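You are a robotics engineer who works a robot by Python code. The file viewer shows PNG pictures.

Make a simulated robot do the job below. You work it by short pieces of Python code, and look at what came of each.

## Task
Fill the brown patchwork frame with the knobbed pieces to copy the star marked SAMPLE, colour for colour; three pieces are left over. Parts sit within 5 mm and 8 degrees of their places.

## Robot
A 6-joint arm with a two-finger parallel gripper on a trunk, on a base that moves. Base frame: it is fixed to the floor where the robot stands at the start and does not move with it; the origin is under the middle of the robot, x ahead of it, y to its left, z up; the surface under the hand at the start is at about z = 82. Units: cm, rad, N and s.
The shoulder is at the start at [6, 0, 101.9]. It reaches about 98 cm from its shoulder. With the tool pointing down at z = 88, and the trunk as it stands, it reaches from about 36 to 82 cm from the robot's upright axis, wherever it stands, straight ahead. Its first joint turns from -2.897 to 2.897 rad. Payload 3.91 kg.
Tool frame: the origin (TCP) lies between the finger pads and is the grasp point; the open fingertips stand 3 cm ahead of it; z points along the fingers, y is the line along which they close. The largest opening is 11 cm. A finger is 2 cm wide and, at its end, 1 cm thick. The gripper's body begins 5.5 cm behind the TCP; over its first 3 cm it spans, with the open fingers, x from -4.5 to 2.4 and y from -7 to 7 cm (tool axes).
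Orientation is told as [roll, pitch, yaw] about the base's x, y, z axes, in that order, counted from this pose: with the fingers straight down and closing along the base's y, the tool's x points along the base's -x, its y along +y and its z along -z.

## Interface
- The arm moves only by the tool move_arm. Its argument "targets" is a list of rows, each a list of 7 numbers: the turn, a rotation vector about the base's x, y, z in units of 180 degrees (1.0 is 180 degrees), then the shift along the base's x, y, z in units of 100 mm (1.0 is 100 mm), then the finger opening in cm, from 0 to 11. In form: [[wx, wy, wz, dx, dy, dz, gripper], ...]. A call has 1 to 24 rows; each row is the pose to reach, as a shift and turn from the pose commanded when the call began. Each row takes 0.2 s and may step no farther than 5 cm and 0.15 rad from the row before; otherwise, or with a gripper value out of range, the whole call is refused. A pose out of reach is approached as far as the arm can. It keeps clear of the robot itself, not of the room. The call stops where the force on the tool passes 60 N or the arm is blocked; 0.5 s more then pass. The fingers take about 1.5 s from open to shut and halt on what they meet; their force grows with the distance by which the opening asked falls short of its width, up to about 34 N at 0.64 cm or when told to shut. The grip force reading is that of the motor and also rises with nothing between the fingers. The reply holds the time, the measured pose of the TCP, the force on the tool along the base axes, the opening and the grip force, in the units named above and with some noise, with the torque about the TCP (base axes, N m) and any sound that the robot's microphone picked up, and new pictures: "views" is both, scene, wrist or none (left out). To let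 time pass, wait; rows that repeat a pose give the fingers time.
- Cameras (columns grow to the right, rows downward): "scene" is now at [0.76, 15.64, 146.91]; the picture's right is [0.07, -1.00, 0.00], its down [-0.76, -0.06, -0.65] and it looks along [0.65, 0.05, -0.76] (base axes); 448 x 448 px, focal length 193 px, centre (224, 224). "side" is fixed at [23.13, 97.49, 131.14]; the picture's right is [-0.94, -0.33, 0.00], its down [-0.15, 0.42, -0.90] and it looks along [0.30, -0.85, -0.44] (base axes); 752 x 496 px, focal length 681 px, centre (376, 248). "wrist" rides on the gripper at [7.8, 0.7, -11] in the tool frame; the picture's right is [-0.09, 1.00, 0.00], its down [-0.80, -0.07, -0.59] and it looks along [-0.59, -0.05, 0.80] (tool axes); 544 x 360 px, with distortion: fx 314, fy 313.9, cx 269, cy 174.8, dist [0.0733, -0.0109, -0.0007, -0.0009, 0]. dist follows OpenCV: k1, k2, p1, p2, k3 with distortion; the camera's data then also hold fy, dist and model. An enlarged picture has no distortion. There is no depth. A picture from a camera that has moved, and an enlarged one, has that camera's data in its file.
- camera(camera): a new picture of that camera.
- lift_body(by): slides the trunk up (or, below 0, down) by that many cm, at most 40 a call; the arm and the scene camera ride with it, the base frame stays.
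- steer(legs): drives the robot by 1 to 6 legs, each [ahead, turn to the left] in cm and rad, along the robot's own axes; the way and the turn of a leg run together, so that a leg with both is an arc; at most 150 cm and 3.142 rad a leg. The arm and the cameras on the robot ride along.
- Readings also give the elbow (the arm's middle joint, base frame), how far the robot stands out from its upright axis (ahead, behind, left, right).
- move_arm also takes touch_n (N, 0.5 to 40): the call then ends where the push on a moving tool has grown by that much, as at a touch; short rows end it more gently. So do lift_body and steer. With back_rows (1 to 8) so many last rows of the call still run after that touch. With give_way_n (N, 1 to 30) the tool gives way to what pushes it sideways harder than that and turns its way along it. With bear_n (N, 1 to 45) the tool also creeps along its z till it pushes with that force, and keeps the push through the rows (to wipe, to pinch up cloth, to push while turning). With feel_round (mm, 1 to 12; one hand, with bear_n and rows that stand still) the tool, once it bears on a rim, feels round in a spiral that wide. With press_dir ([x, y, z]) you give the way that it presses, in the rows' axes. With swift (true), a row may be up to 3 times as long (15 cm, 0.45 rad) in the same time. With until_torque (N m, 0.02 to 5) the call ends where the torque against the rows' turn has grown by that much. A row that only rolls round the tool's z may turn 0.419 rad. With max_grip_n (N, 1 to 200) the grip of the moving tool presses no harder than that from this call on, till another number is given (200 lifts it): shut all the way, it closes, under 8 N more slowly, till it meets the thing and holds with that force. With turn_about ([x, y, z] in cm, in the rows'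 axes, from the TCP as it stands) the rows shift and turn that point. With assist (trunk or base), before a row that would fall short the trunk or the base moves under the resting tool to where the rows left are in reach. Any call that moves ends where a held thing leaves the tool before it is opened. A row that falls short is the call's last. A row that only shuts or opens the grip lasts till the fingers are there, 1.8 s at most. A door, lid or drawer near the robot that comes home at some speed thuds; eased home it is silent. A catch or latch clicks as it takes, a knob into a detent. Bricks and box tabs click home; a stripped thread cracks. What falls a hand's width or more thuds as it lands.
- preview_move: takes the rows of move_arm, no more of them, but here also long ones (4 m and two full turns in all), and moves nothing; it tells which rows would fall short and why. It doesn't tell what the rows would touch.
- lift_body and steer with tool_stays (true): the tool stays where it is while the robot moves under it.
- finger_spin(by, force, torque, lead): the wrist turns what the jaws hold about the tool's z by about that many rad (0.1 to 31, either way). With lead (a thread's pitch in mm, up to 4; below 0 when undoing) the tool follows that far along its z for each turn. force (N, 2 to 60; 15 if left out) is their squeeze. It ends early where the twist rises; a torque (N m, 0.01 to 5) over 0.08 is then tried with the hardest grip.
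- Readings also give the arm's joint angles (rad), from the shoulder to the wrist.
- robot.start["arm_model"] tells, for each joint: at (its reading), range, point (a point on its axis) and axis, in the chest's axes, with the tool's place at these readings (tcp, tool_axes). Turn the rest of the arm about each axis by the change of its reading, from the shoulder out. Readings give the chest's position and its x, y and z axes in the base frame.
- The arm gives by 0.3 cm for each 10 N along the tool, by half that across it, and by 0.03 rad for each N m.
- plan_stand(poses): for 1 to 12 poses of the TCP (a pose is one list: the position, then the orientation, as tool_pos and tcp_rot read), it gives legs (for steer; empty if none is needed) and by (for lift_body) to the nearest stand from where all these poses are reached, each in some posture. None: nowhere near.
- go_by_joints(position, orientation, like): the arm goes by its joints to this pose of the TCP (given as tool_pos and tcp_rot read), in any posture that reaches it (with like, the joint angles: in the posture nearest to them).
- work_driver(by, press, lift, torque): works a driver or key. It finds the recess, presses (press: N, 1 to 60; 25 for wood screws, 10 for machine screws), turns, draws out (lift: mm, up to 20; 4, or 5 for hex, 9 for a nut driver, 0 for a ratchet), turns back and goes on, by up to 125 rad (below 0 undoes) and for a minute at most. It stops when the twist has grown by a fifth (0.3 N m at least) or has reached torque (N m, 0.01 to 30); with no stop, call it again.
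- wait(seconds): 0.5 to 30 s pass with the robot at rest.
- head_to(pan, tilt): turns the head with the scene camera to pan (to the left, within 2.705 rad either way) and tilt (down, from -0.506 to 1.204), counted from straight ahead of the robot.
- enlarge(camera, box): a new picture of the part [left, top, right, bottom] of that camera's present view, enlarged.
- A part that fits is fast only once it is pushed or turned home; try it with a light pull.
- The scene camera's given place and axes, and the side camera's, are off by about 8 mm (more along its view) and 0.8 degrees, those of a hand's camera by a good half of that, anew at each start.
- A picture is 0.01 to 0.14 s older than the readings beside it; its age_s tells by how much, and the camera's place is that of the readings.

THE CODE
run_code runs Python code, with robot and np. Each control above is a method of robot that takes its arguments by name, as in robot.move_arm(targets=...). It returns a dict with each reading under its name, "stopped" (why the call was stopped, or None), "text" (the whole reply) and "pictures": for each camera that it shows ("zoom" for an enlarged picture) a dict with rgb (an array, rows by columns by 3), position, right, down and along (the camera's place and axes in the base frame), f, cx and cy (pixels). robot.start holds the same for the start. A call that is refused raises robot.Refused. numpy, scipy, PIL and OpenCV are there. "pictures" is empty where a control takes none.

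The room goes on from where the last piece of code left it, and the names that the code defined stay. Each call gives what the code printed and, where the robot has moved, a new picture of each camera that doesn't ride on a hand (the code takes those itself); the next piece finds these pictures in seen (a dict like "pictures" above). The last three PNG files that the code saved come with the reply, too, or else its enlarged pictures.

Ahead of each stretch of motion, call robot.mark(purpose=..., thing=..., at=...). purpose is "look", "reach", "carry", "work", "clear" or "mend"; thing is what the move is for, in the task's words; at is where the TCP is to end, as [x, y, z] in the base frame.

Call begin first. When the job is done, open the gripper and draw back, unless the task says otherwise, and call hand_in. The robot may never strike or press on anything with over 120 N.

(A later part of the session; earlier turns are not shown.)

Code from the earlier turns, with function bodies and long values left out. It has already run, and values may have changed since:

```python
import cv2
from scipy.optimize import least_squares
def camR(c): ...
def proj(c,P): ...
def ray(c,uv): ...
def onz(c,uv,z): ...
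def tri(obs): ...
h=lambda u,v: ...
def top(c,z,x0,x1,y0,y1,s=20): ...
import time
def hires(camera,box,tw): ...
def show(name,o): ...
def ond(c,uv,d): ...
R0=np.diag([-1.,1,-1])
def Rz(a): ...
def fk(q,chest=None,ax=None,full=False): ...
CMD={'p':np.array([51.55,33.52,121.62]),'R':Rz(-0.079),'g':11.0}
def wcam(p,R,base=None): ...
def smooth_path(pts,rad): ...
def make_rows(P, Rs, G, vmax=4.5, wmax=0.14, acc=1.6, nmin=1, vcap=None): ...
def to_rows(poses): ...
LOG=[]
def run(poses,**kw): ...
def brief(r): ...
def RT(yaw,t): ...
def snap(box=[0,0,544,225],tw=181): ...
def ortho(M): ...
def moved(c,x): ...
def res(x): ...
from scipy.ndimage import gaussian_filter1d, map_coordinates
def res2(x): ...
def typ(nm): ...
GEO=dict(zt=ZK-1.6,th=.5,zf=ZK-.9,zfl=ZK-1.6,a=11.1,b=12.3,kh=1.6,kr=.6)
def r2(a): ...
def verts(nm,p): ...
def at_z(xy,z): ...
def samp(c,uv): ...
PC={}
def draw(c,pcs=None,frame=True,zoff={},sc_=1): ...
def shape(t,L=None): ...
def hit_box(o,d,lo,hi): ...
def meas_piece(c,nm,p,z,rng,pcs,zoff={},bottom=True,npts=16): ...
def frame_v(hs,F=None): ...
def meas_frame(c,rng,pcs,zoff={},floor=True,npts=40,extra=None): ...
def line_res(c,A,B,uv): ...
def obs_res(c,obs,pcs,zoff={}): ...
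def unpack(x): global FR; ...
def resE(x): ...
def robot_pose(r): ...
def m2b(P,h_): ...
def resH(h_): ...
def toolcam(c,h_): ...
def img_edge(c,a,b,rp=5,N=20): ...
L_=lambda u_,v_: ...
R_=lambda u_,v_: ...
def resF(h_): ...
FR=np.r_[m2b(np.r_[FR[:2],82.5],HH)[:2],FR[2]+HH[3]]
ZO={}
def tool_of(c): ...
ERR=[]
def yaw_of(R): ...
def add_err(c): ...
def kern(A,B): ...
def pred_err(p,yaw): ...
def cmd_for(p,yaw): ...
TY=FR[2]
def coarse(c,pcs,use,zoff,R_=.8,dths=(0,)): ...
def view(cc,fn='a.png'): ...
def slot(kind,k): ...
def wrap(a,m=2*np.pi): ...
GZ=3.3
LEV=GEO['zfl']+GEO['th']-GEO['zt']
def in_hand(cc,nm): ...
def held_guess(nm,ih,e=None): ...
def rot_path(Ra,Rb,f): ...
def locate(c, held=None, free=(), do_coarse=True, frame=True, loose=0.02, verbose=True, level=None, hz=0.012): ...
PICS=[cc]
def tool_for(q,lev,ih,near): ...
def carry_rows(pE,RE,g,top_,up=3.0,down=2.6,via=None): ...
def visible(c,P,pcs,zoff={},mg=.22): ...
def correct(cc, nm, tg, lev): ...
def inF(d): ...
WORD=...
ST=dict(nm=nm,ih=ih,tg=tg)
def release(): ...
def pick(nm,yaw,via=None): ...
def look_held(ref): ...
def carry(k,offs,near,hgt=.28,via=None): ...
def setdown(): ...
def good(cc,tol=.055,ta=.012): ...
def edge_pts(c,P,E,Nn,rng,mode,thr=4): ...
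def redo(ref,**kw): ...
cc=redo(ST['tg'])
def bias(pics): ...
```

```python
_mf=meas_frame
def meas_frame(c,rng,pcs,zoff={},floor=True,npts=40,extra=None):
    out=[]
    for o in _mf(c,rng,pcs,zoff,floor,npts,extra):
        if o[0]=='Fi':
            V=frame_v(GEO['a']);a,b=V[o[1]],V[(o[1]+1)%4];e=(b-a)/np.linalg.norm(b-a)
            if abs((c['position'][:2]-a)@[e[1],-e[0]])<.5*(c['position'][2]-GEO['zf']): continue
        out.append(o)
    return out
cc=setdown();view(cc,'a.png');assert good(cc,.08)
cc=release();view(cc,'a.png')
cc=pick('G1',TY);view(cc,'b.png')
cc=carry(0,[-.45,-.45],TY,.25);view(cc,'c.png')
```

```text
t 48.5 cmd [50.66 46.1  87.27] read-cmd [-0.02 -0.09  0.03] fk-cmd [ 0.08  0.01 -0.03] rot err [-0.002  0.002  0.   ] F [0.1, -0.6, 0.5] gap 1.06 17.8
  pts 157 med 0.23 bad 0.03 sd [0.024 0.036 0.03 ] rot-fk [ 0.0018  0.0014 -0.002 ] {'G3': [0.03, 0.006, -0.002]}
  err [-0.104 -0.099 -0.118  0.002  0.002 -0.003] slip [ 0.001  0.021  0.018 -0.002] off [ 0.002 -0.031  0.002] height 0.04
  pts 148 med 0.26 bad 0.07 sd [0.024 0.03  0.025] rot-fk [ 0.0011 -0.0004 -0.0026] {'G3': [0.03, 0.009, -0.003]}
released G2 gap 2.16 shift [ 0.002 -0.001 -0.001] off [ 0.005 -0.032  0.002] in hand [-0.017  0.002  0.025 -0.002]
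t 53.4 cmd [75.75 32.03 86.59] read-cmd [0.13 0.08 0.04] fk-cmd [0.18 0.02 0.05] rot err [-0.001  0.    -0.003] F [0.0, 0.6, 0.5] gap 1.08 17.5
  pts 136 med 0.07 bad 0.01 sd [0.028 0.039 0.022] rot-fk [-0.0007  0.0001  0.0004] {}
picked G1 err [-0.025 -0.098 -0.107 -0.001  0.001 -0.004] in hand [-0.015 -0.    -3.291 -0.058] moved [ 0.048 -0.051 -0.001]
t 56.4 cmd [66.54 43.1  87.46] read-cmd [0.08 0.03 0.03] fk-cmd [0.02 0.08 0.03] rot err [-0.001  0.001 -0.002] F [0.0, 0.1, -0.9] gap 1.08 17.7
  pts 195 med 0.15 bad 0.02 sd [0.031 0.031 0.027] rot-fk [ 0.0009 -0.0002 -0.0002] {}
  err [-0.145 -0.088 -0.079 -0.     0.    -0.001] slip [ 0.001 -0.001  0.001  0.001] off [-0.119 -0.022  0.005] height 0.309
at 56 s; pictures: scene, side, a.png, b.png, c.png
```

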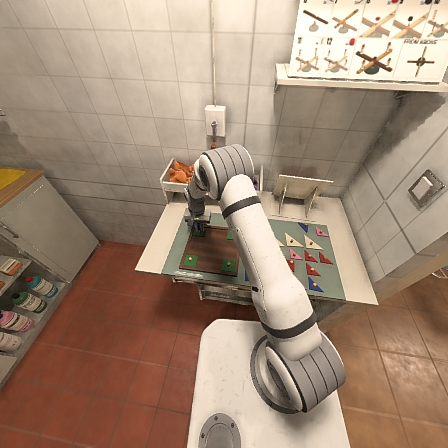

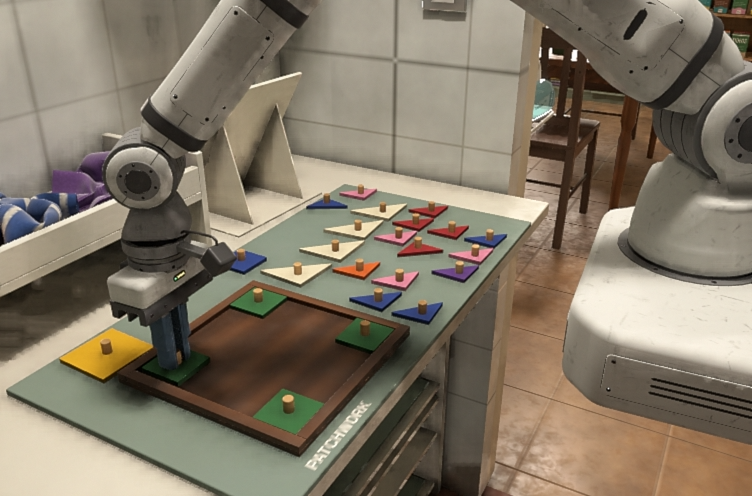

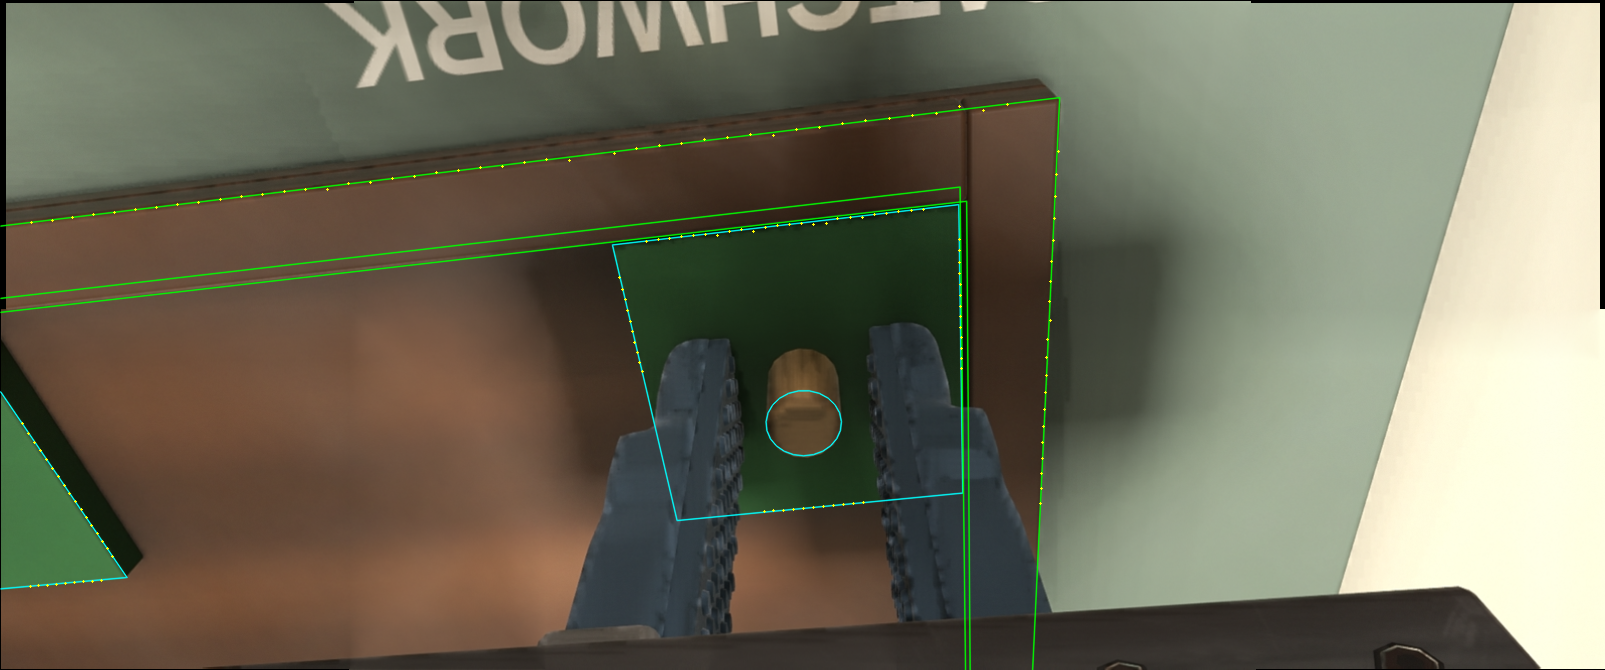

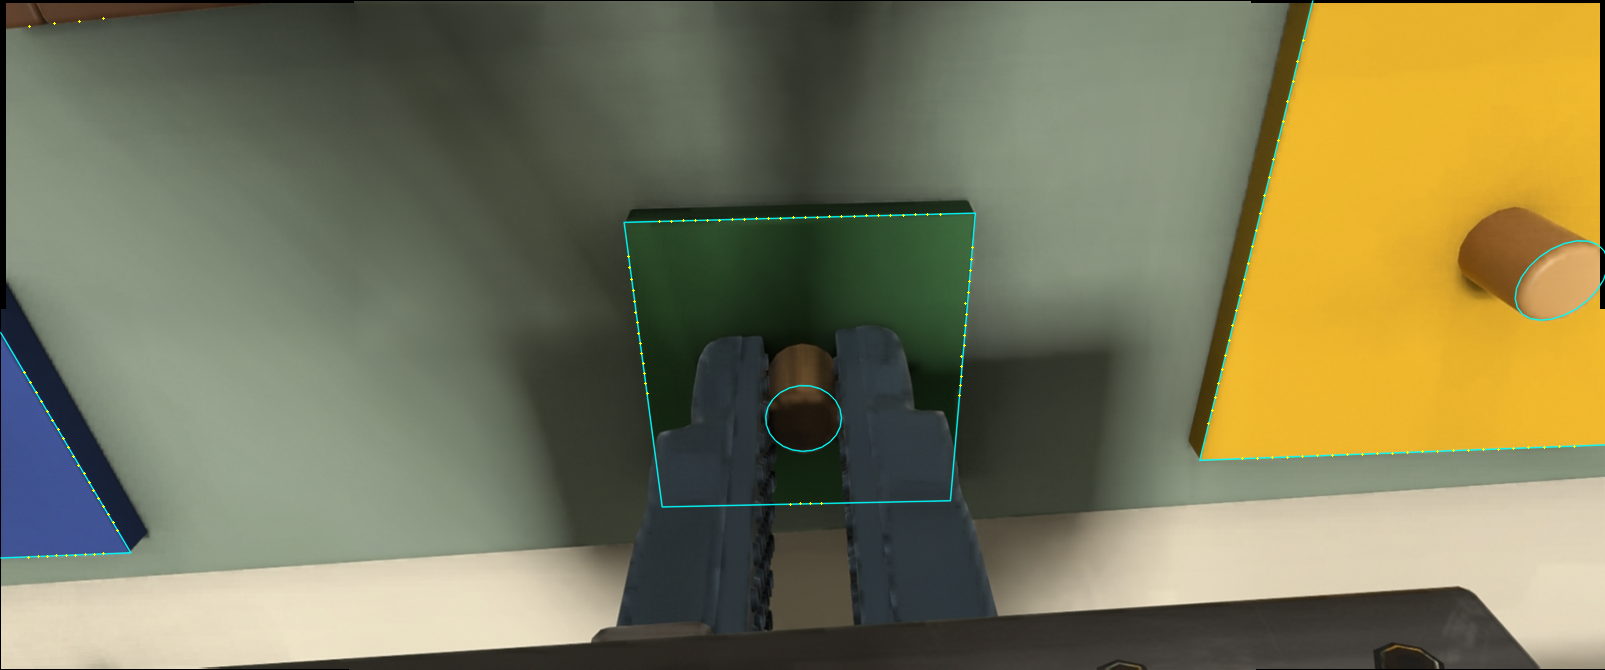

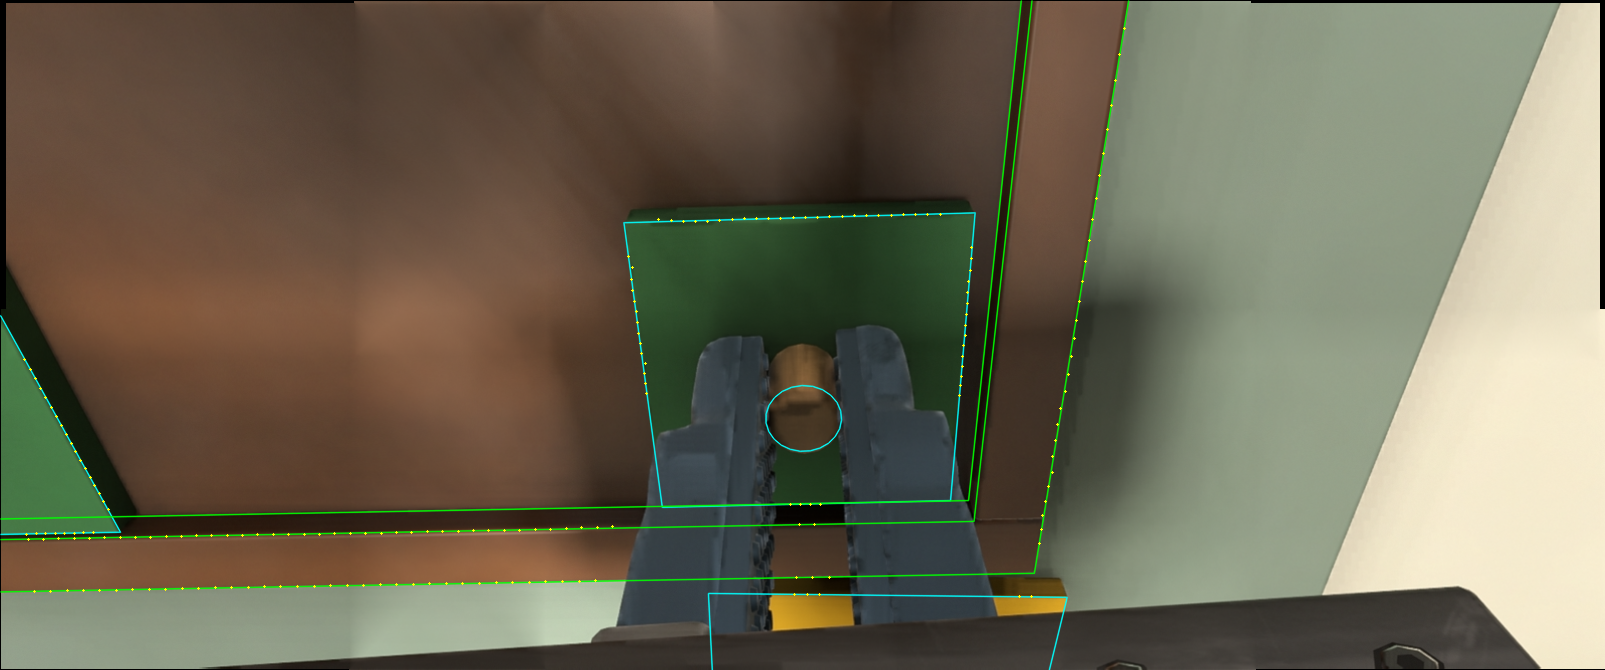

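```python
from scipy.optimize import minimize
SL={('G',3):'G4',('G',2):'G3',('G',1):'G2',('G',0):'G1'}
def sep(A,B):
    best=-9
    for U,V in((A,B),(B,A)):
        for i in range(len(U)):
            e=U[(i+1)%len(U)]-U[i];nn=np.array([e[1],-e[0]])/np.linalg.norm(e);best=max(best,((V-U[i])@nn).min())
    return best
def rimgap(V): return GEO['a']-np.abs((V-FR[:2])@r2(FR[2])).max()
def gaps(nm,q,pcs=None):
    pcs={**PC,**(pcs or {})};V=verts(nm,q)
    g={k:sep(V,verts(k,pcs[k])) for k in ZO if k!=nm};g['rim']=rimgap(V)
    return {k:round(float(v),3) for k,v in g.items() if v<.35}
def adapt(nm,k,pcs=None):
    pcs={**PC,**(pcs or {})};t0=ST['tg0'];kind=nm[0]
    nb_=lambda kd,j:verts(SL[(kd,j%4)],pcs[SL[(kd,j%4)]])
    def f(d):
        V=verts(nm,t0+np.r_[d,0])
        if kind=='C': e=[rimgap(V)-.065,sep(V,nb_('G',k))-sep(V,nb_('G',k-1))]
        elif kind in 'PB': e=[sep(V,nb_('G',k if kind=='P' else k-1))-.075,sep(V,nb_('C',k))-.075,3*min(0,rimgap(V)-.07)]
        elif kind=='R': e=[sep(V,nb_('P',k))-.08,sep(V,nb_('B',k+1))-.08,3*min(0,sep(V,nb_('G',k))-.05)]
        elif kind=='Y': e=[sep(V,nb_('R',0))-sep(V,nb_('R',2)),sep(V,nb_('R',1))-sep(V,nb_('R',3))]
        else: e=[]
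        return np.r_[e,.1*d]
    d=least_squares(f,np.zeros(2),diff_step=None).x;return t0+np.r_[d,0]
def carry(k,offs,near,hgt=.28,via=None):
    nm=ST['nm'];ih=ST['ih'];tg=slot(nm[0],k)
    if nm[0] in 'GY': tg[2]=near+ih[3]+wrap(tg[2]-near-ih[3],np.pi/2)
    ST.update(tg0=tg,k=k);SL[(nm[0],k)]=nm;tg=adapt(nm,k)
    ST['offs']=np.r_[r2(FR[2]+k*np.pi/2)@offs,0];pre=tg+ST['offs'];ST['tg']=tg
    print('target',inF(tg-ST['tg0']),gaps(nm,tg),'pre',gaps(nm,pre))
    assert hgt>.75 or min(gaps(nm,pre).values(),default=1)>.27
    pT,yw=tool_for(pre,LEV+hgt,ih,near);pE,RE,sdv=cmd_for(pT,yw);assert abs(yw-near)<.3
    robot.mark(purpose='carry',thing=WORD[nm[0]],at=tool_for(tg,LEV,ih,near)[0].round(1).tolist())
    r=run(fit24(lambda **kw:carry_rows(pE,RE,0,92.0,down=2.7-hgt,via=via,**kw)));brief(r);assert not r['stopped']
    return look_held(pre)
def carry_rows(pE,RE,g,top_,up=3.0,down=2.6,via=None,wmax=.135,fast=1):
    a=CMD['p'];pts=[a,np.r_[a[:2],top_]]+([np.r_[via,top_]] if via is not None else [])+[np.r_[pE[:2],top_],pE]
    P,ss=smooth_path(pts,[(top_-a[2]-up,5)]+([6] if via is not None else [])+[(5,top_-pE[2]-down)])
    f_=np.clip((ss-up)/(ss[-1]-up-down-.5),0,1)
    vcap=fast*np.minimum(1.5+.8*np.maximum(0,ss-up),1.1+.7*np.maximum(0,ss[-1]-ss-down))
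    return make_rows(P,rot_path(CMD['R'],RE,f_),np.full(600,float(g)),vcap=vcap,acc=1.0*fast,wmax=wmax)
def fit24(fn):
    rows=fn()
    if len(rows)>24: rows=fn(wmax=.148)
    if len(rows)>24: rows=fn(wmax=.148,fast=1.4)
    return rows
def setdown():
    nm=ST['nm'];cc=PICS[-1];ST['tg']=adapt(nm,ST.get('k',0),cc['pcs']) if nm[0]!='G' else ST['tg']
    pE,RE=correct(cc,nm,ST['tg'],LEV+.01);a=CMD['p'];d=pE-a;hg=-d[2]
    if hg<.55: rows=[(a+d*[.45,.45,.1],RE,0),(a+d*[.85,.85,.4],RE,0),(pE,RE,0)]
    else:
        o=ST['offs'];z=lambda v:np.array([0,0,v])
        rows=[(pE+o+z(max(hg-.08,.75)),RE,0),(pE+o+z(.6),RE,0),(pE+.65*o+z(.35),RE,0),(pE+.2*o+z(.15),RE,0),(pE,RE,0)]
    r=run(rows);brief(r);assert not r['stopped']
    cc=look_held(ST['tg']);print('  gaps',gaps(nm,cc['pcs'][nm],cc['pcs']));return cc
_rel=release
def release():
    cc=_rel()
    for k in cc['pcs']:
        if k in ZO: PC[k]=cc['pcs'][k].copy()
    print('  gaps',gaps(ST['nm'],PC[ST['nm']]));return cc
D=lambda deg:TY+np.radians(deg)
cc=setdown();view(cc,'a.png');assert good(cc,.08)
cc=release();view(cc,'a.png')
cc=pick('C1',D(0));view(cc,'b.png')
cc=carry(0,[-.35,0],D(45),.9);view(cc,'c.png')
```

```text
t 57.4 cmd [67.17 43.48 87.16] read-cmd [-0.02  0.04  0.03] fk-cmd [0.1  0.11 0.09] rot err [-0.001  0.003  0.004] F [-1.1, -0.3, 0.8] gap 1.08 18.0
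  pts 173 med 0.16 bad 0.02 sd [0.032 0.031 0.03 ] rot-fk [ 0.0003 -0.0005  0.0003] {}
  err [-0.169 -0.051 -0.065 -0.001 -0.001  0.004] slip [-0.    -0.005 -0.004 -0.001] off [-0.027  0.027  0.004] height 0.018
  gaps {'rim': 0.033}
  pts 169 med 0.19 bad 0.02 sd [0.03  0.028 0.024] rot-fk [ 0.0008 -0.0001 -0.0007] {}
released G1 gap 2.18 shift [ 0.014  0.026 -0.004] off [-0.013  0.053 -0.   ] in hand [-0.022  0.022  0.011 -0.004]
  gaps {'rim': 0.016}
t 62.8 cmd [63.32 17.32 86.62] read-cmd [ 0.03 -0.01  0.01] fk-cmd [0.09 0.   0.03] rot err [-0.002  0.002  0.001] F [0.5, -0.4, 1.1] gap 1.08 16.9
  pts 278 med 0.2 bad 0.03 sd [0.022 0.019 0.02 ] rot-fk [ 0.0008  0.0019 -0.0005] {}
picked C1 err [-0.129 -0.18  -0.106 -0.001  0.003  0.   ] in hand [-0.006  0.008 -3.32  -1.643] moved [ 0.009 -0.114  0.007]
target [0.005 0.013 0.   ] {'G4': 0.214, 'G1': 0.214, 'rim': 0.065} pre {'G4': 0.213, 'G1': 0.214}
t 66.1 cmd [65.95 35.27 88.11] read-cmd [0.11 0.07 0.  ] fk-cmd [ 0.15  0.05 -0.03] rot err [ 0.003  0.    -0.005] F [0.2, -0.1, -1.0] gap 1.08 18.0
  pts 202 med 0.1 bad 0.08 sd [0.036 0.035 0.028] rot-fk [ 0.001  -0.0009 -0.0012] {}
  err [-0.053 -0.159 -0.132  0.003 -0.001 -0.005] slip [-0.223  0.023 -0.009 -0.002] off [-0.071 -0.215 -0.006] height 0.866
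at 66 s; pictures: scene, side, a.png, b.png, c.png
```

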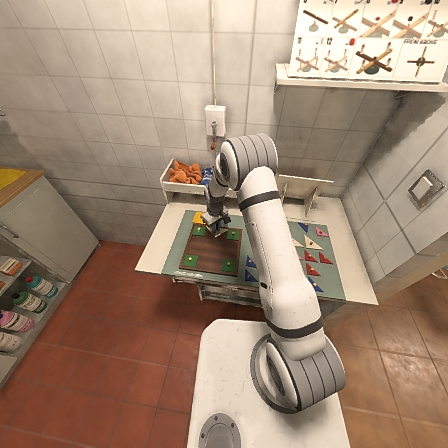

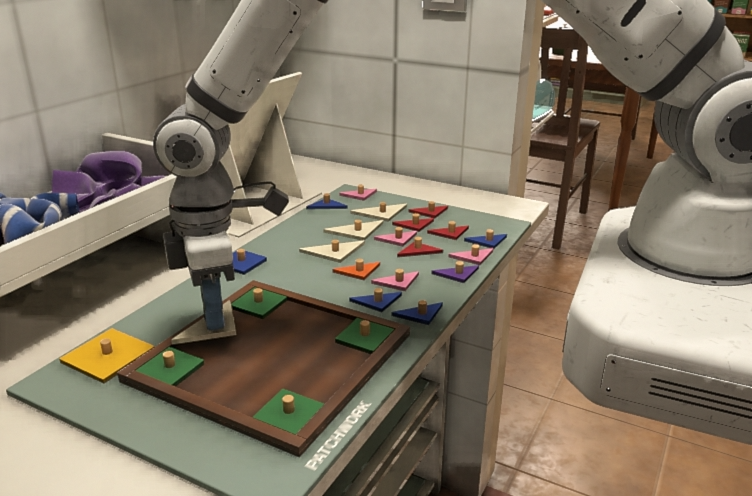

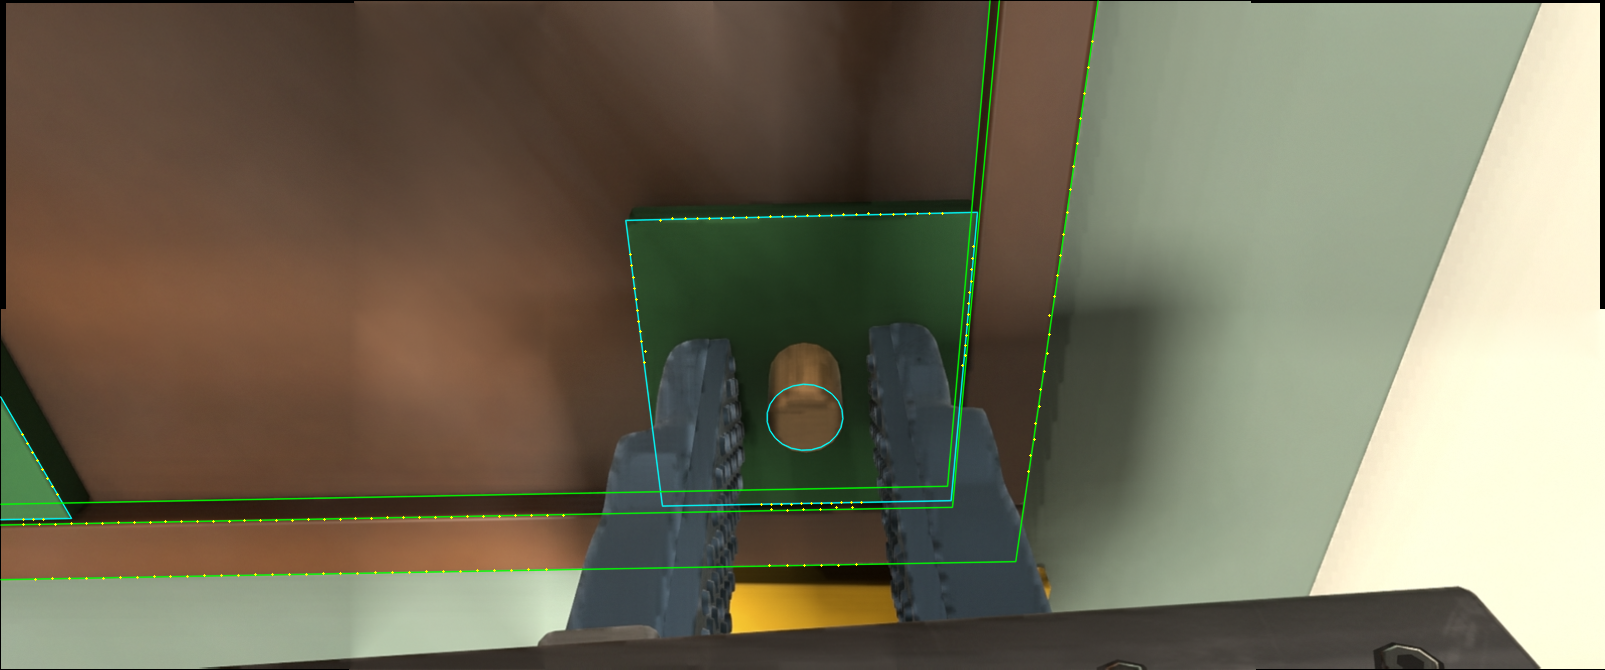

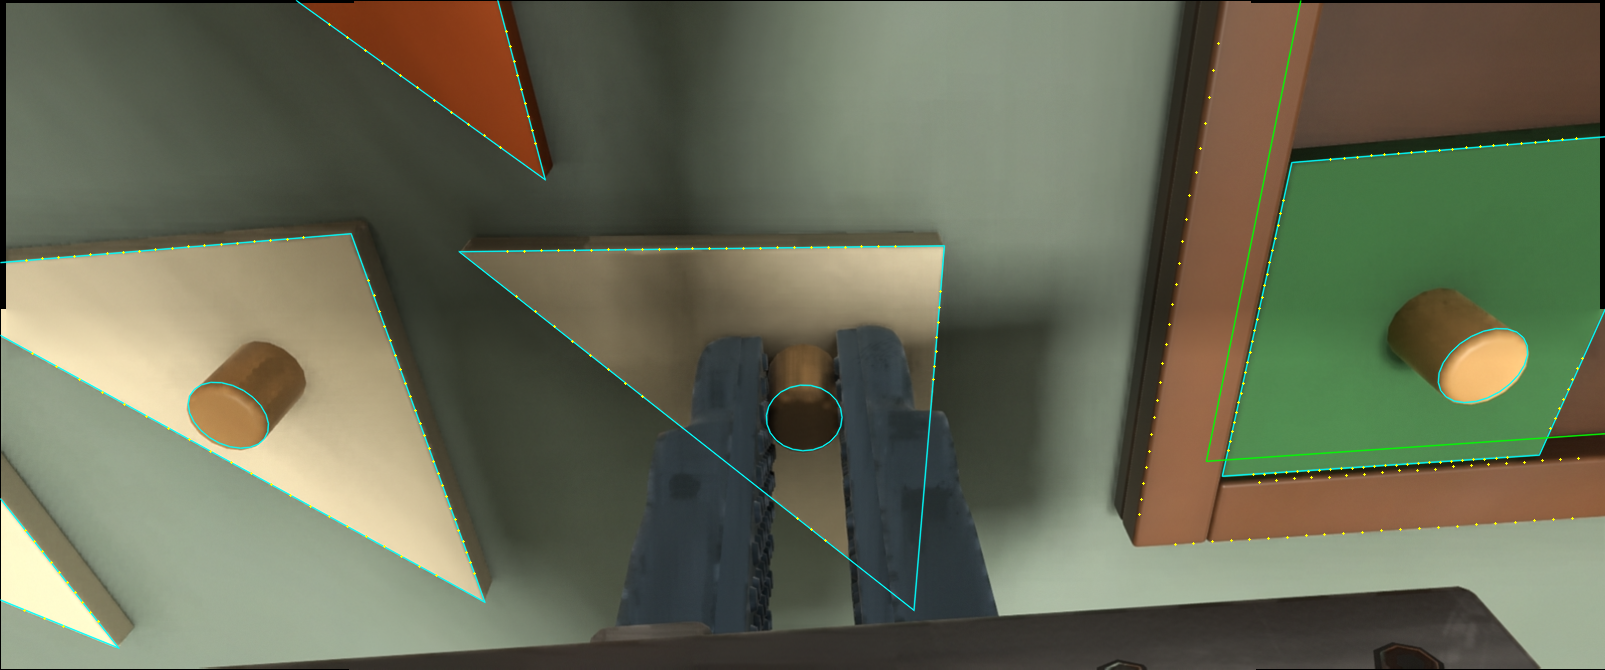

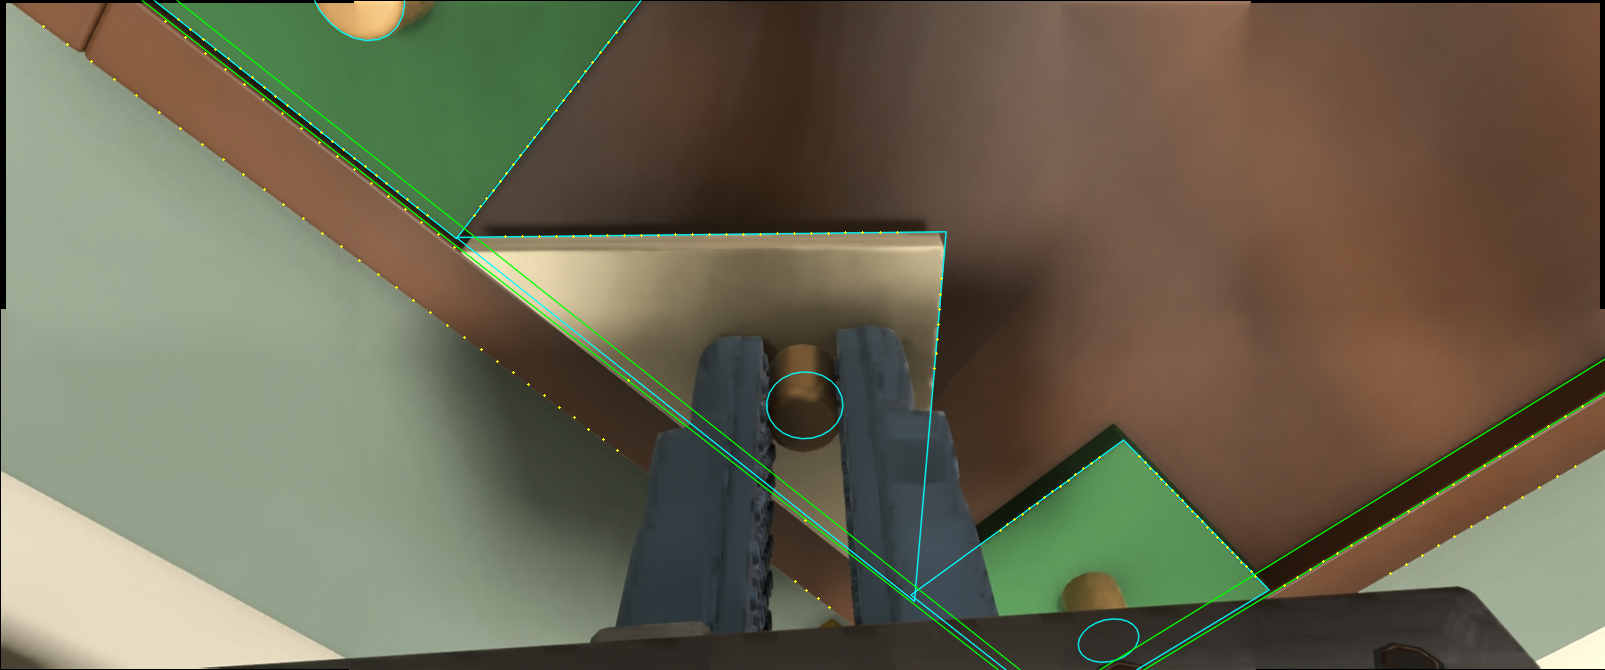

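```python
def locate1(c,c0,pcs,zo,held,level,ih,loose,free=(),hz=.012):
    pcs={k:v.copy() for k,v in pcs.items()};zo=dict(zo);ks=list(pcs);base={k:pcs[k].copy() for k in ks};hn=held[0] if held else None
    x=np.zeros(7+3*len(ks));S={'z0':zo.get(hn,0)}
    def up(x):
        for i,k in enumerate(ks): pcs[k]=base[k]+x[7+3*i:10+3*i]
        if held: zo[hn]=S['z0']+x[6]+(x[2] if level is None else 0)
        return moved(c0,x[:6])
    for it,rng in enumerate((.16,.1,.06,.04)):
        cc=up(x)
        if held and it<=1:
            p,R=tool_of(cc)
            if ih is None:
                ey=R[:2,1];q=PC[hn].copy();tip=p+R@[0,0,-GZ];q[:2]-=ey*((q[:2]-tip[:2])@ey);base[hn]=q
            else:
                q=p+R@ih[:3];base[hn]=np.r_[q[:2],ih[3]+yaw_of(R)]
                if level is None: S['z0']=q[2]-GEO['zt']-x[2]
            cc=up(x)
        obs=[]
        for k in ks:
            if k==hn and it==0: continue
            obs+=meas_piece(cc,k,pcs[k],GEO['zt']+zo.get(k,0),rng*(1.3 if k==hn and ih is None else 1),pcs,zo,bottom=False,npts=24 if typ(k) in 'ST' else 32)
        obs+=meas_frame(cc,rng*(2,1.3,1.2,1.2)[it],pcs,zo,floor=False,npts=70)
        if held:
            V=verts(hn,pcs[hn]);zh=GEO['zt']+zo[hn]
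            hull=cv2.convexHull(proj(cc,np.r_[at_z(V,zh),at_z(V,min(zh,max(zh-.6,GEO['zt']+LEV)))]).astype(np.float32))
            obs=[o if o[0]==hn else (*o[:3],o[3][[cv2.pointPolygonTest(hull,(float(a),float(b)),True)<(-3 if zo[hn]>LEV+.15 else -1.5) for a,b in o[3]]]) for o in obs];obs=[o for o in obs if len(o[3])>=3]
        def f(x):
            out=obs_res(up(x),obs,pcs,zo);rr=np.concatenate(out);sc_=(2,1.2,.8,.6)[it];rr=np.sign(rr)*sc_*np.sqrt(np.log1p((rr/sc_)**2))
            pri=[x[:3]/.15,x[3:6]/.002,[x[6]/hz]]+[x[7+3*i:10+3*i]/(np.array([.1,.1,.03]) if k==hn or k in free else np.array([1,1,.3])*loose) for i,k in enumerate(ks)]
            return np.r_[rr,np.concatenate(pri)*1.2]
        so=least_squares(f,x,x_scale='jac',max_nfev=20);x=so.x
    cc=up(x);ra=np.concatenate(obs_res(cc,obs,pcs,zo))
    cc.update(obs=obs,pcs=pcs,zo=zo,sd=np.sqrt(np.diag(np.linalg.inv(so.jac.T@so.jac)))*1.2,held=hn,level=level,score=float(np.exp(-(ra/.8)**2).sum()))
    cc['msg']=('  pts',len(ra),'med',np.median(np.abs(ra)).round(2),'bad',np.mean(np.abs(ra)>1.5).round(2),'sd',cc['sd'][:3].round(3),'rot-fk',x[3:6].round(4),{k:x[7+3*i:10+3*i].round(3).tolist() for i,k in enumerate(ks) if k!=hn and np.abs(x[7+3*i:10+3*i]*[1,1,3]).max()>.02})
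    return cc
def locate(c,held=None,free=(),do_coarse=True,loose=.02,verbose=True,level=None):
    e=pred_err(c['cmd']['p'],yaw_of(c['cmd']['R']))[0]
    if PICS and np.linalg.norm(PICS[-1]['cmd']['p']-c['cmd']['p'])<1.5: e=tool_of(PICS[-1])[0]-PICS[-1]['cmd']['p'];do_coarse=False
    c0=wcam(c['cmd']['p']+e[:3],ortho(fk(c['r']['joint angles'])[1])@R0,c)
    pcs={k:v.copy() for k,v in PC.items()};zo=dict(ZO)
    if held: pcs[held[0]]=np.array(held[1]);zo[held[0]]=held[2] if level is None else level
    pcs={k:v for k,v in pcs.items() if (held and k==held[0]) or visible(c0,at_z(np.r_[verts(k,v),(verts(k,v)+v[:2])/2,[v[:2]]],GEO['zt']+zo.get(k,0)),{}).any()}
    ih=ST['ih'] if held and level!=0 else None
    starts=[(0,0)]+([(.1,.1),(-.1,.1),(.1,-.1),(-.1,-.1)] if do_coarse else [])
    outs=[locate1(c,moved(c0,np.r_[d,0,0,0,0]),pcs,zo,held,level,ih,loose,free) for d in starts]
    sco=np.array([o['score'] for o in outs]);cc=outs[0] if sco[0]>.96*sco.max() else outs[sco.argmax()]
    if verbose: print(*cc['msg'],sco.round(0))
    return cc
t=time.time();cc=redo(ST['tg']+ST['offs']);view(cc,'a.png');print(time.time()-t)
```

```text
pts 202 med 0.15 bad 0.03 sd [0.032 0.034 0.026] rot-fk [ 0.0008 -0.0006 -0.0013] {} [168. 166. 154. 168. 167.]
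  err [-0.051 -0.157 -0.132  0.003 -0.001 -0.005] slip [ 0.002  0.005  0.004 -0.001] off [ 0.092 -0.056 -0.005] height 0.88
3.398625135421753
at 66 s; pictures: a.png
```

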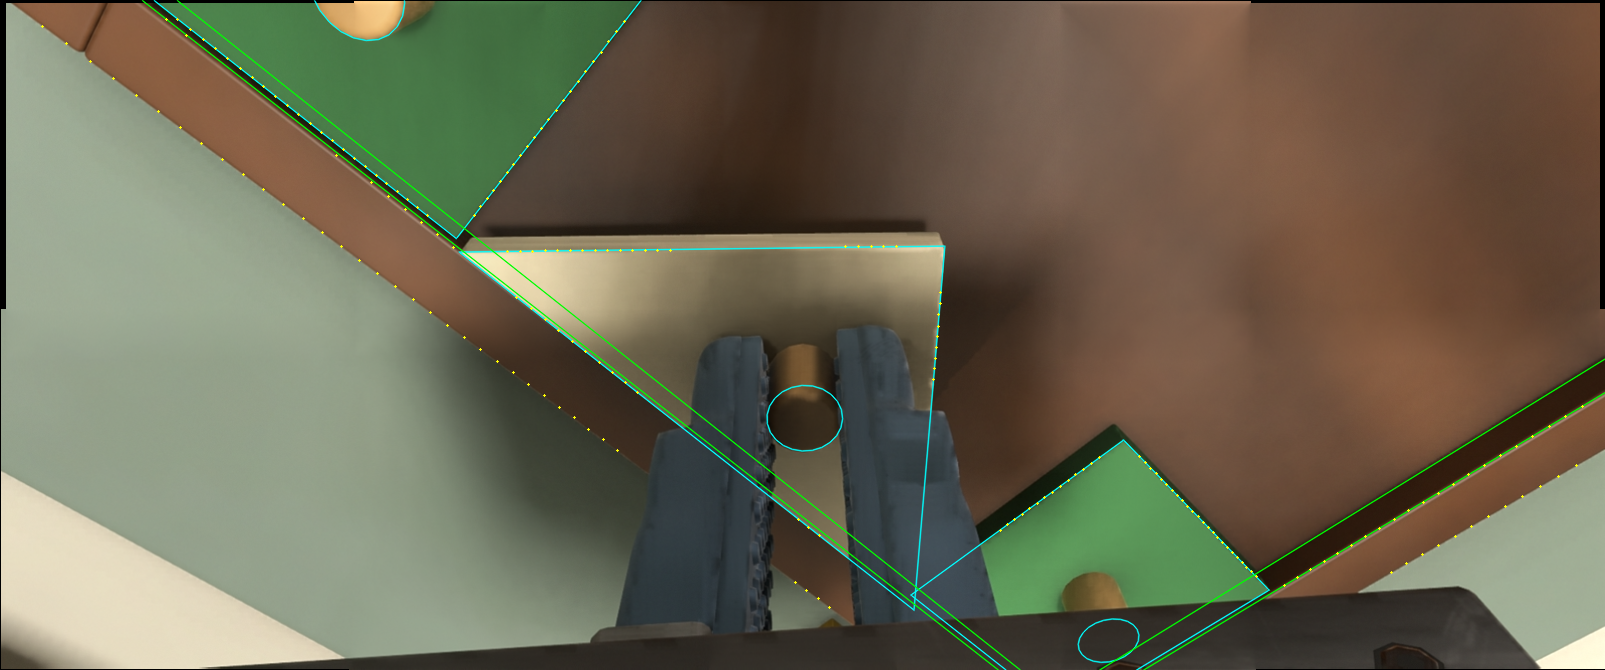

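```python
cc=setdown();view(cc,'a.png');assert good(cc,.08)
cc=release();view(cc,'a.png')
cc=pick('C3',D(80));view(cc,'b.png')
cc=carry(2,[-.35,0],D(-55),.9);view(cc,'c.png')
```

```text
t 67.4 cmd [66.21 35.29 87.24] read-cmd [ 0.05  0.14 -0.15] fk-cmd [ 0.06  0.1  -0.08] rot err [ 0.002  0.003 -0.001] F [-1.5, -0.7, 1.8] gap 1.08 17.4
  pts 209 med 0.12 bad 0.06 sd [0.03  0.032 0.025] rot-fk [ 0.0012 -0.0003 -0.0015] {} [174.]
  err [-0.118 -0.142 -0.149  0.002  0.001 -0.002] slip [-0.001  0.002  0.009 -0.003] off [-0.076 -0.002  0.001] height -0.002
  gaps {'G4': 0.219, 'G1': 0.217, 'rim': 0.133}
  pts 205 med 0.11 bad 0.01 sd [0.032 0.033 0.026] rot-fk [ 0.0008 -0.0009 -0.0002] {} [180.]
released C1 gap 2.17 shift [ 0.02  -0.012  0.   ] off [-0.056 -0.014  0.001] in hand [-0.018 -0.009  0.033 -0.002]
  gaps {'G4': 0.21, 'G1': 0.229, 'rim': 0.113}
t 72.7 cmd [60.43  0.01 86.55] read-cmd [-0.08  0.04  0.05] fk-cmd [ 0.03 -0.01 -0.  ] rot err [0.    0.001 0.003] F [-0.7, -1.5, 2.8] gap 1.1 17.4
  pts 177 med 0.09 bad 0.01 sd [0.033 0.028 0.026] rot-fk [0.0001 0.0009 0.0004] {} [ 77.  77.  77. 171. 170.]
picked C3 err [-0.062 -0.455 -0.042  0.002  0.002  0.003] in hand [ 0.253  0.018 -3.321 -2.886] moved [ 0.064 -0.032  0.017]
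target [-0.005 -0.019  0.   ] {'G3': 0.158, 'G2': 0.158, 'rim': 0.065} pre {'G3': 0.133, 'G2': 0.158}
t 77.9 cmd [49.26 38.06 88.15] read-cmd [ 0.01  0.1  -0.1 ] fk-cmd [-0.01 -0.03 -0.16] rot err [-0.     0.004  0.002] F [0.2, -0.3, 0.0] gap 1.1 18.2
  pts 98 med 0.1 bad 0.03 sd [0.031 0.036 0.051] rot-fk [-0.0001 -0.0002 -0.0004] {} [81. 54. 81. 81. 81.]
  err [-0.034 -0.026 -0.227  0.     0.003 -0.   ] slip [0.008 0.007 0.    0.001] off [ 0.109 -0.02   0.002] height 0.821
at 78 s; pictures: scene, side, a.png, b.png, c.png
```

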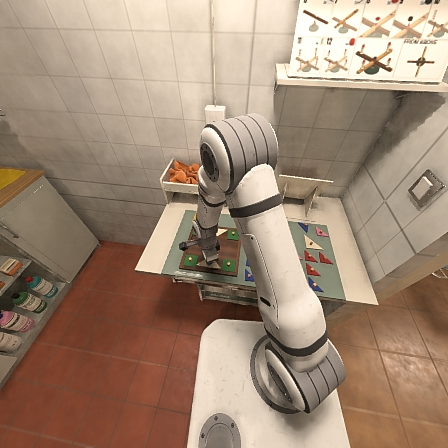

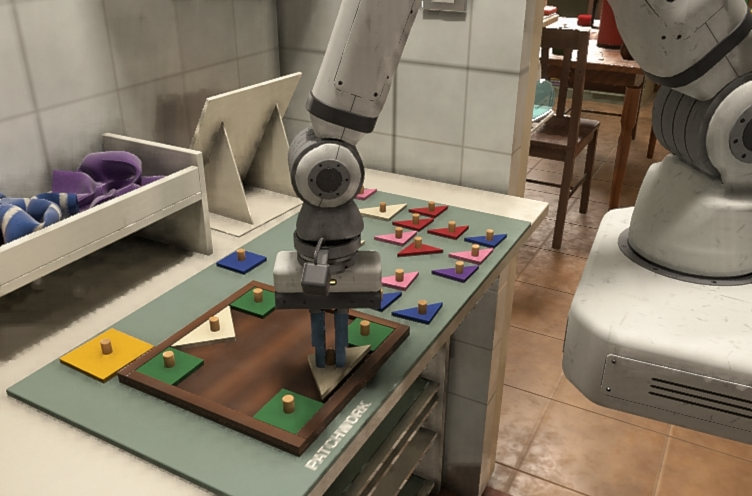

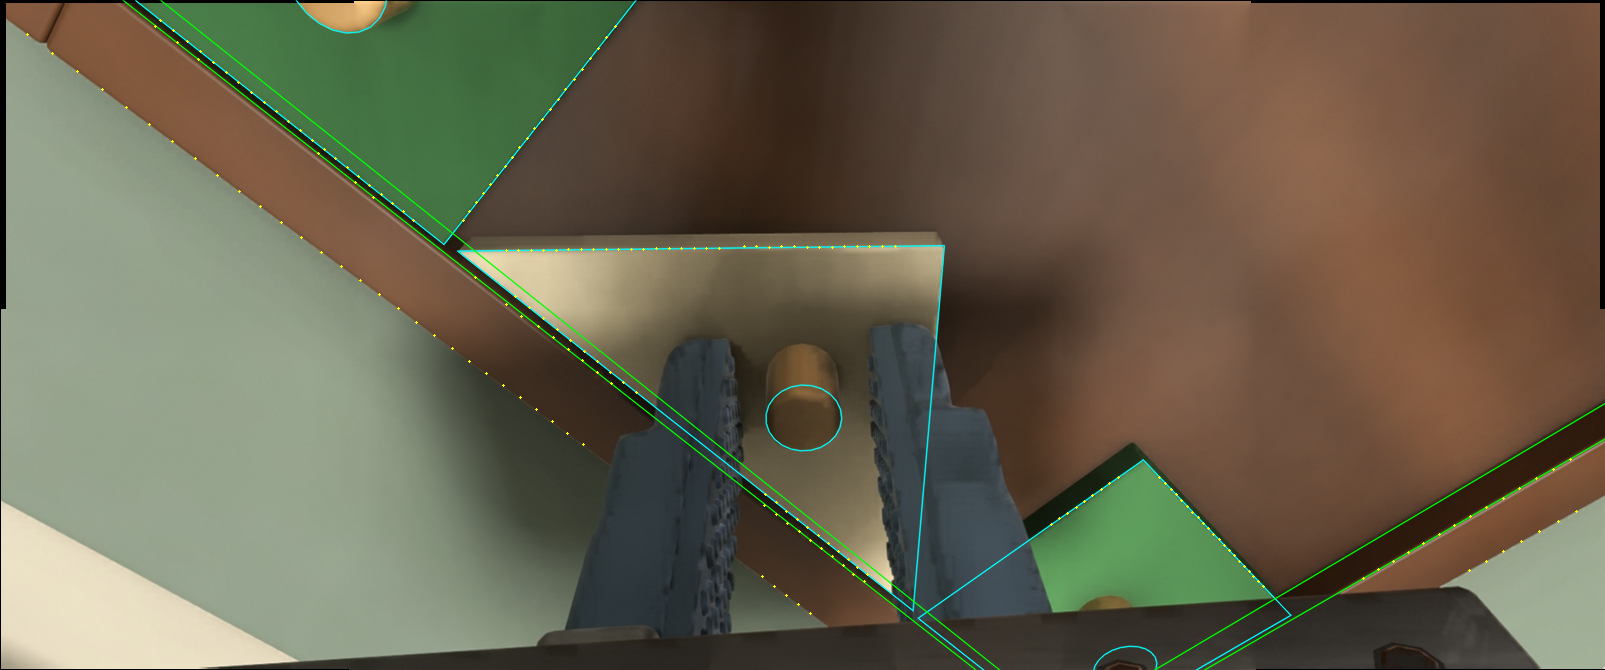

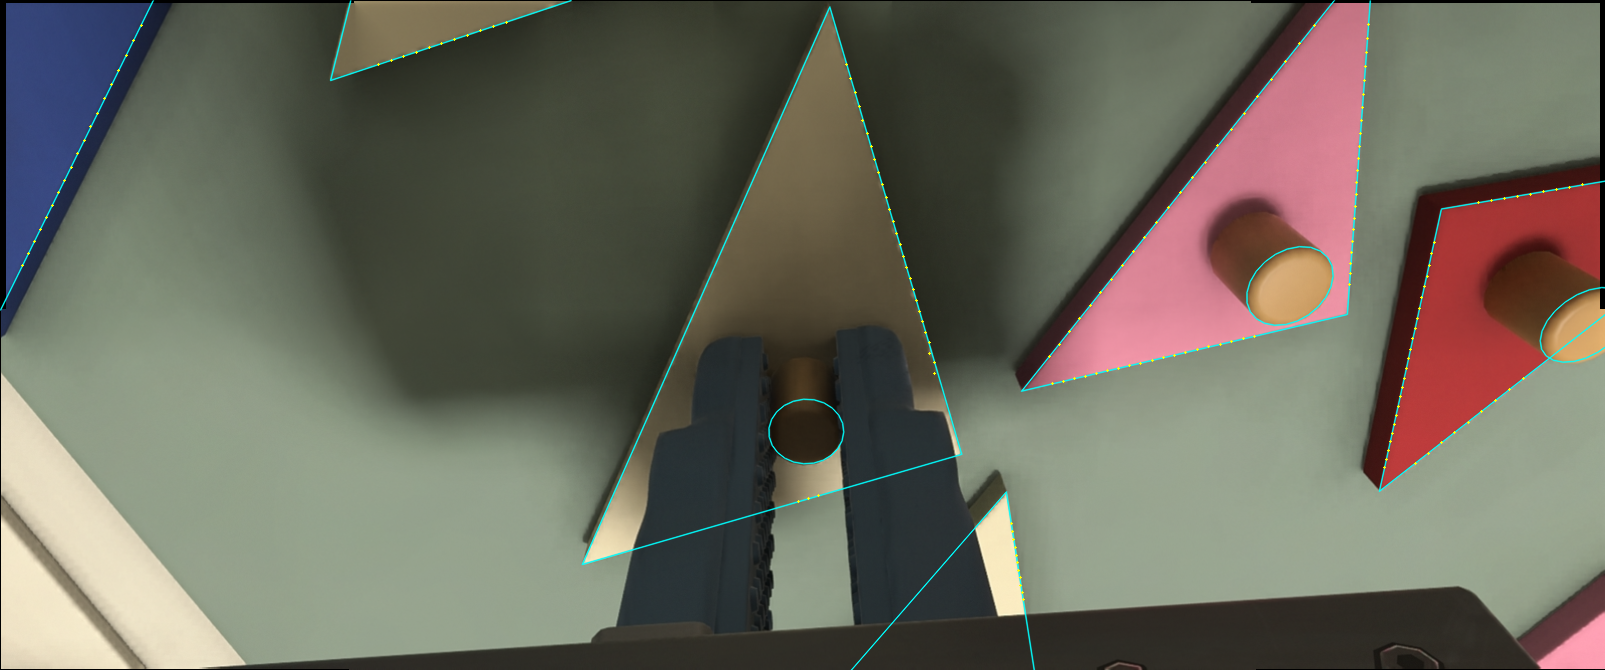

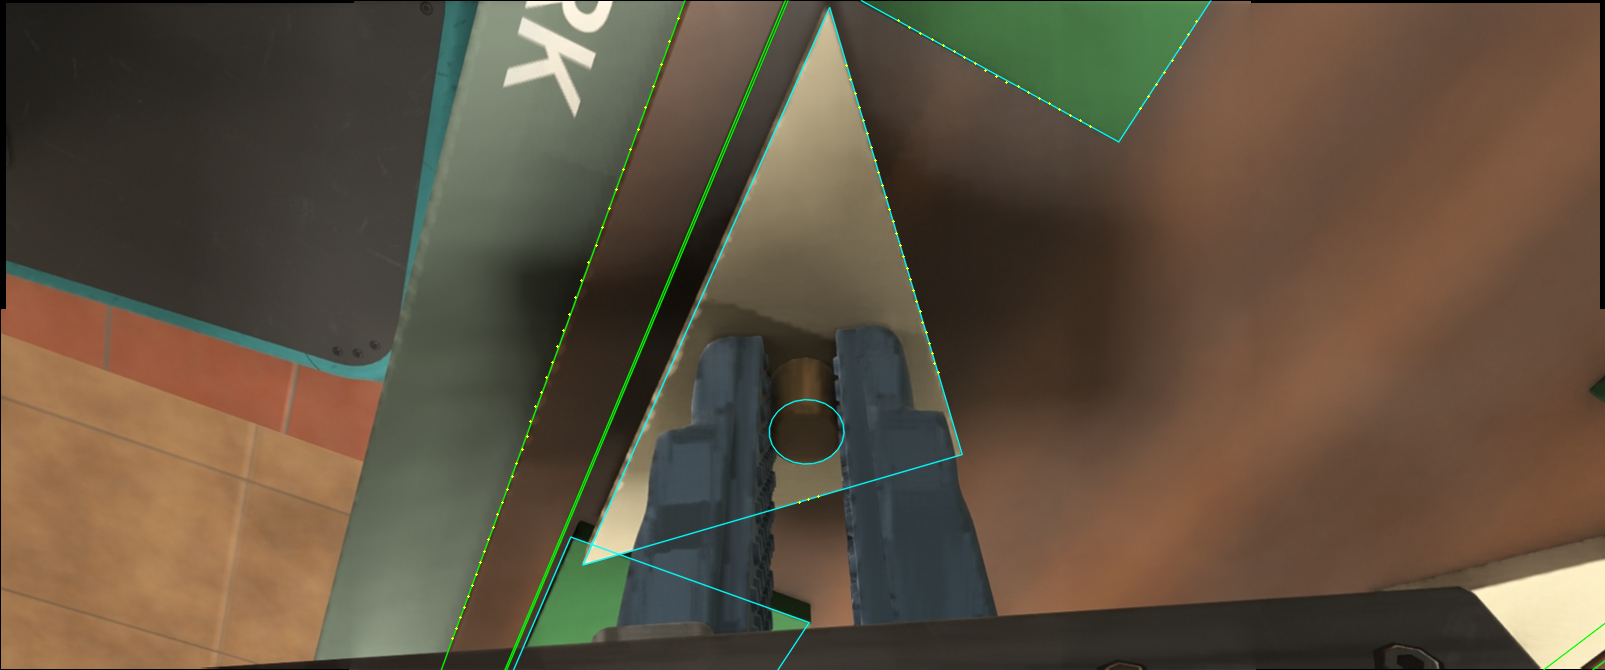

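```python
def pred_err(p,yaw):
    X=np.array([a for a,b in ERR]);Yv=np.array([b for a,b in ERR]);q=np.r_[p,yaw][None]
    def kc(A,B): return kern(A,B)+.15**2*np.exp(1j*(A[:,None,3]-B[None,:,3]))
    N=.05**2*np.eye(len(X));e=(kern(q,X)@np.linalg.solve(kern(X,X)+N,Yv))[0]
    e[3:]=(kern(q,X)@np.linalg.solve(kern(X,X)+N*16,Yv[:,3:]))[0]
    Ki=np.linalg.inv(kc(X,X)+N);k=kc(q,X);z=(k@Ki@(Yv[:,0]+1j*Yv[:,1]))[0];e[:2]=z.real,z.imag
    return e,float(np.sqrt((kc(q,q)-k@Ki@k.conj().T).real)[0,0])
cc=setdown();view(cc,'a.png');assert good(cc,.08)
cc=release();view(cc,'a.png')
cc=pick('C4',D(-55));view(cc,'b.png')
cc=carry(1,[-.3,0],D(80),.9);view(cc,'c.png')
```

```text
t 79.3 cmd [48.81 38.16 87.34] read-cmd [0.1  0.06 0.04] fk-cmd [0.01 0.04 0.07] rot err [ 0.003 -0.     0.003] F [2.0, -2.0, -0.7] gap 1.1 17.7
  pts 63 med 0.08 bad 0.05 sd [0.06  0.04  0.117] rot-fk [ 0.0002 -0.     -0.0001] {} [58.]
  err [-0.03   0.003 -0.18   0.001 -0.001  0.003] slip [0.007 0.007 0.001 0.001] off [0.012 0.037 0.003] height 0.059
  gaps {'G3': 0.163, 'G2': 0.129, 'rim': 0.06}
  pts 80 med 0.11 bad 0.04 sd [0.04  0.033 0.036] rot-fk [-0.0002  0.0004 -0.0003] {} [74.]
released C3 gap 2.19 shift [-0.057 -0.029 -0.   ] off [-0.045  0.008  0.003] in hand [ 0.117  0.114 -0.236  0.001]
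  gaps {'G3': 0.181, 'G2': 0.162, 'rim': 0.005}
t 85.2 cmd [58.99 -8.83 86.5 ] read-cmd [-0.03  0.16  0.16] fk-cmd [-0.    0.11  0.03] rot err [-0.     0.002 -0.002] F [-1.0, 0.0, 3.0] gap 1.07 17.6
  pts 240 med 0.12 bad 0.01 sd [0.028 0.026 0.021] rot-fk [ 0.0002 -0.0016  0.0004] {} [226. 226. 226. 226. 226.]
picked C4 err [-0.068 -0.067 -0.02   0.     0.001 -0.002] in hand [ 0.034 -0.001 -3.295 -0.589] moved [-0.022 -0.024  0.001]
target [0.003 0.005 0.   ] {'G2': 0.178, 'G1': 0.178, 'rim': 0.065} pre {'G2': 0.178, 'G1': 0.178}
t 90.3 cmd [58.91 45.05 88.11] read-cmd [0.03 0.03 0.04] fk-cmd [0.06 0.1  0.03] rot err [-0.003 -0.001 -0.   ] F [0.1, 0.2, -0.2] gap 1.08 17.0
  pts 494 med 0.12 bad 0.04 sd [0.017 0.018 0.008] rot-fk [ 0.0019  0.0023 -0.0007] {} [433. 434. 433. 380. 394.]
  err [-0.108 -0.166 -0.106 -0.002  0.001  0.   ] slip [-0.004  0.002 -0.005  0.001] off [-0.063  0.028  0.003] height 0.921
at 90 s; pictures: scene, side, a.png, b.png, c.png
```

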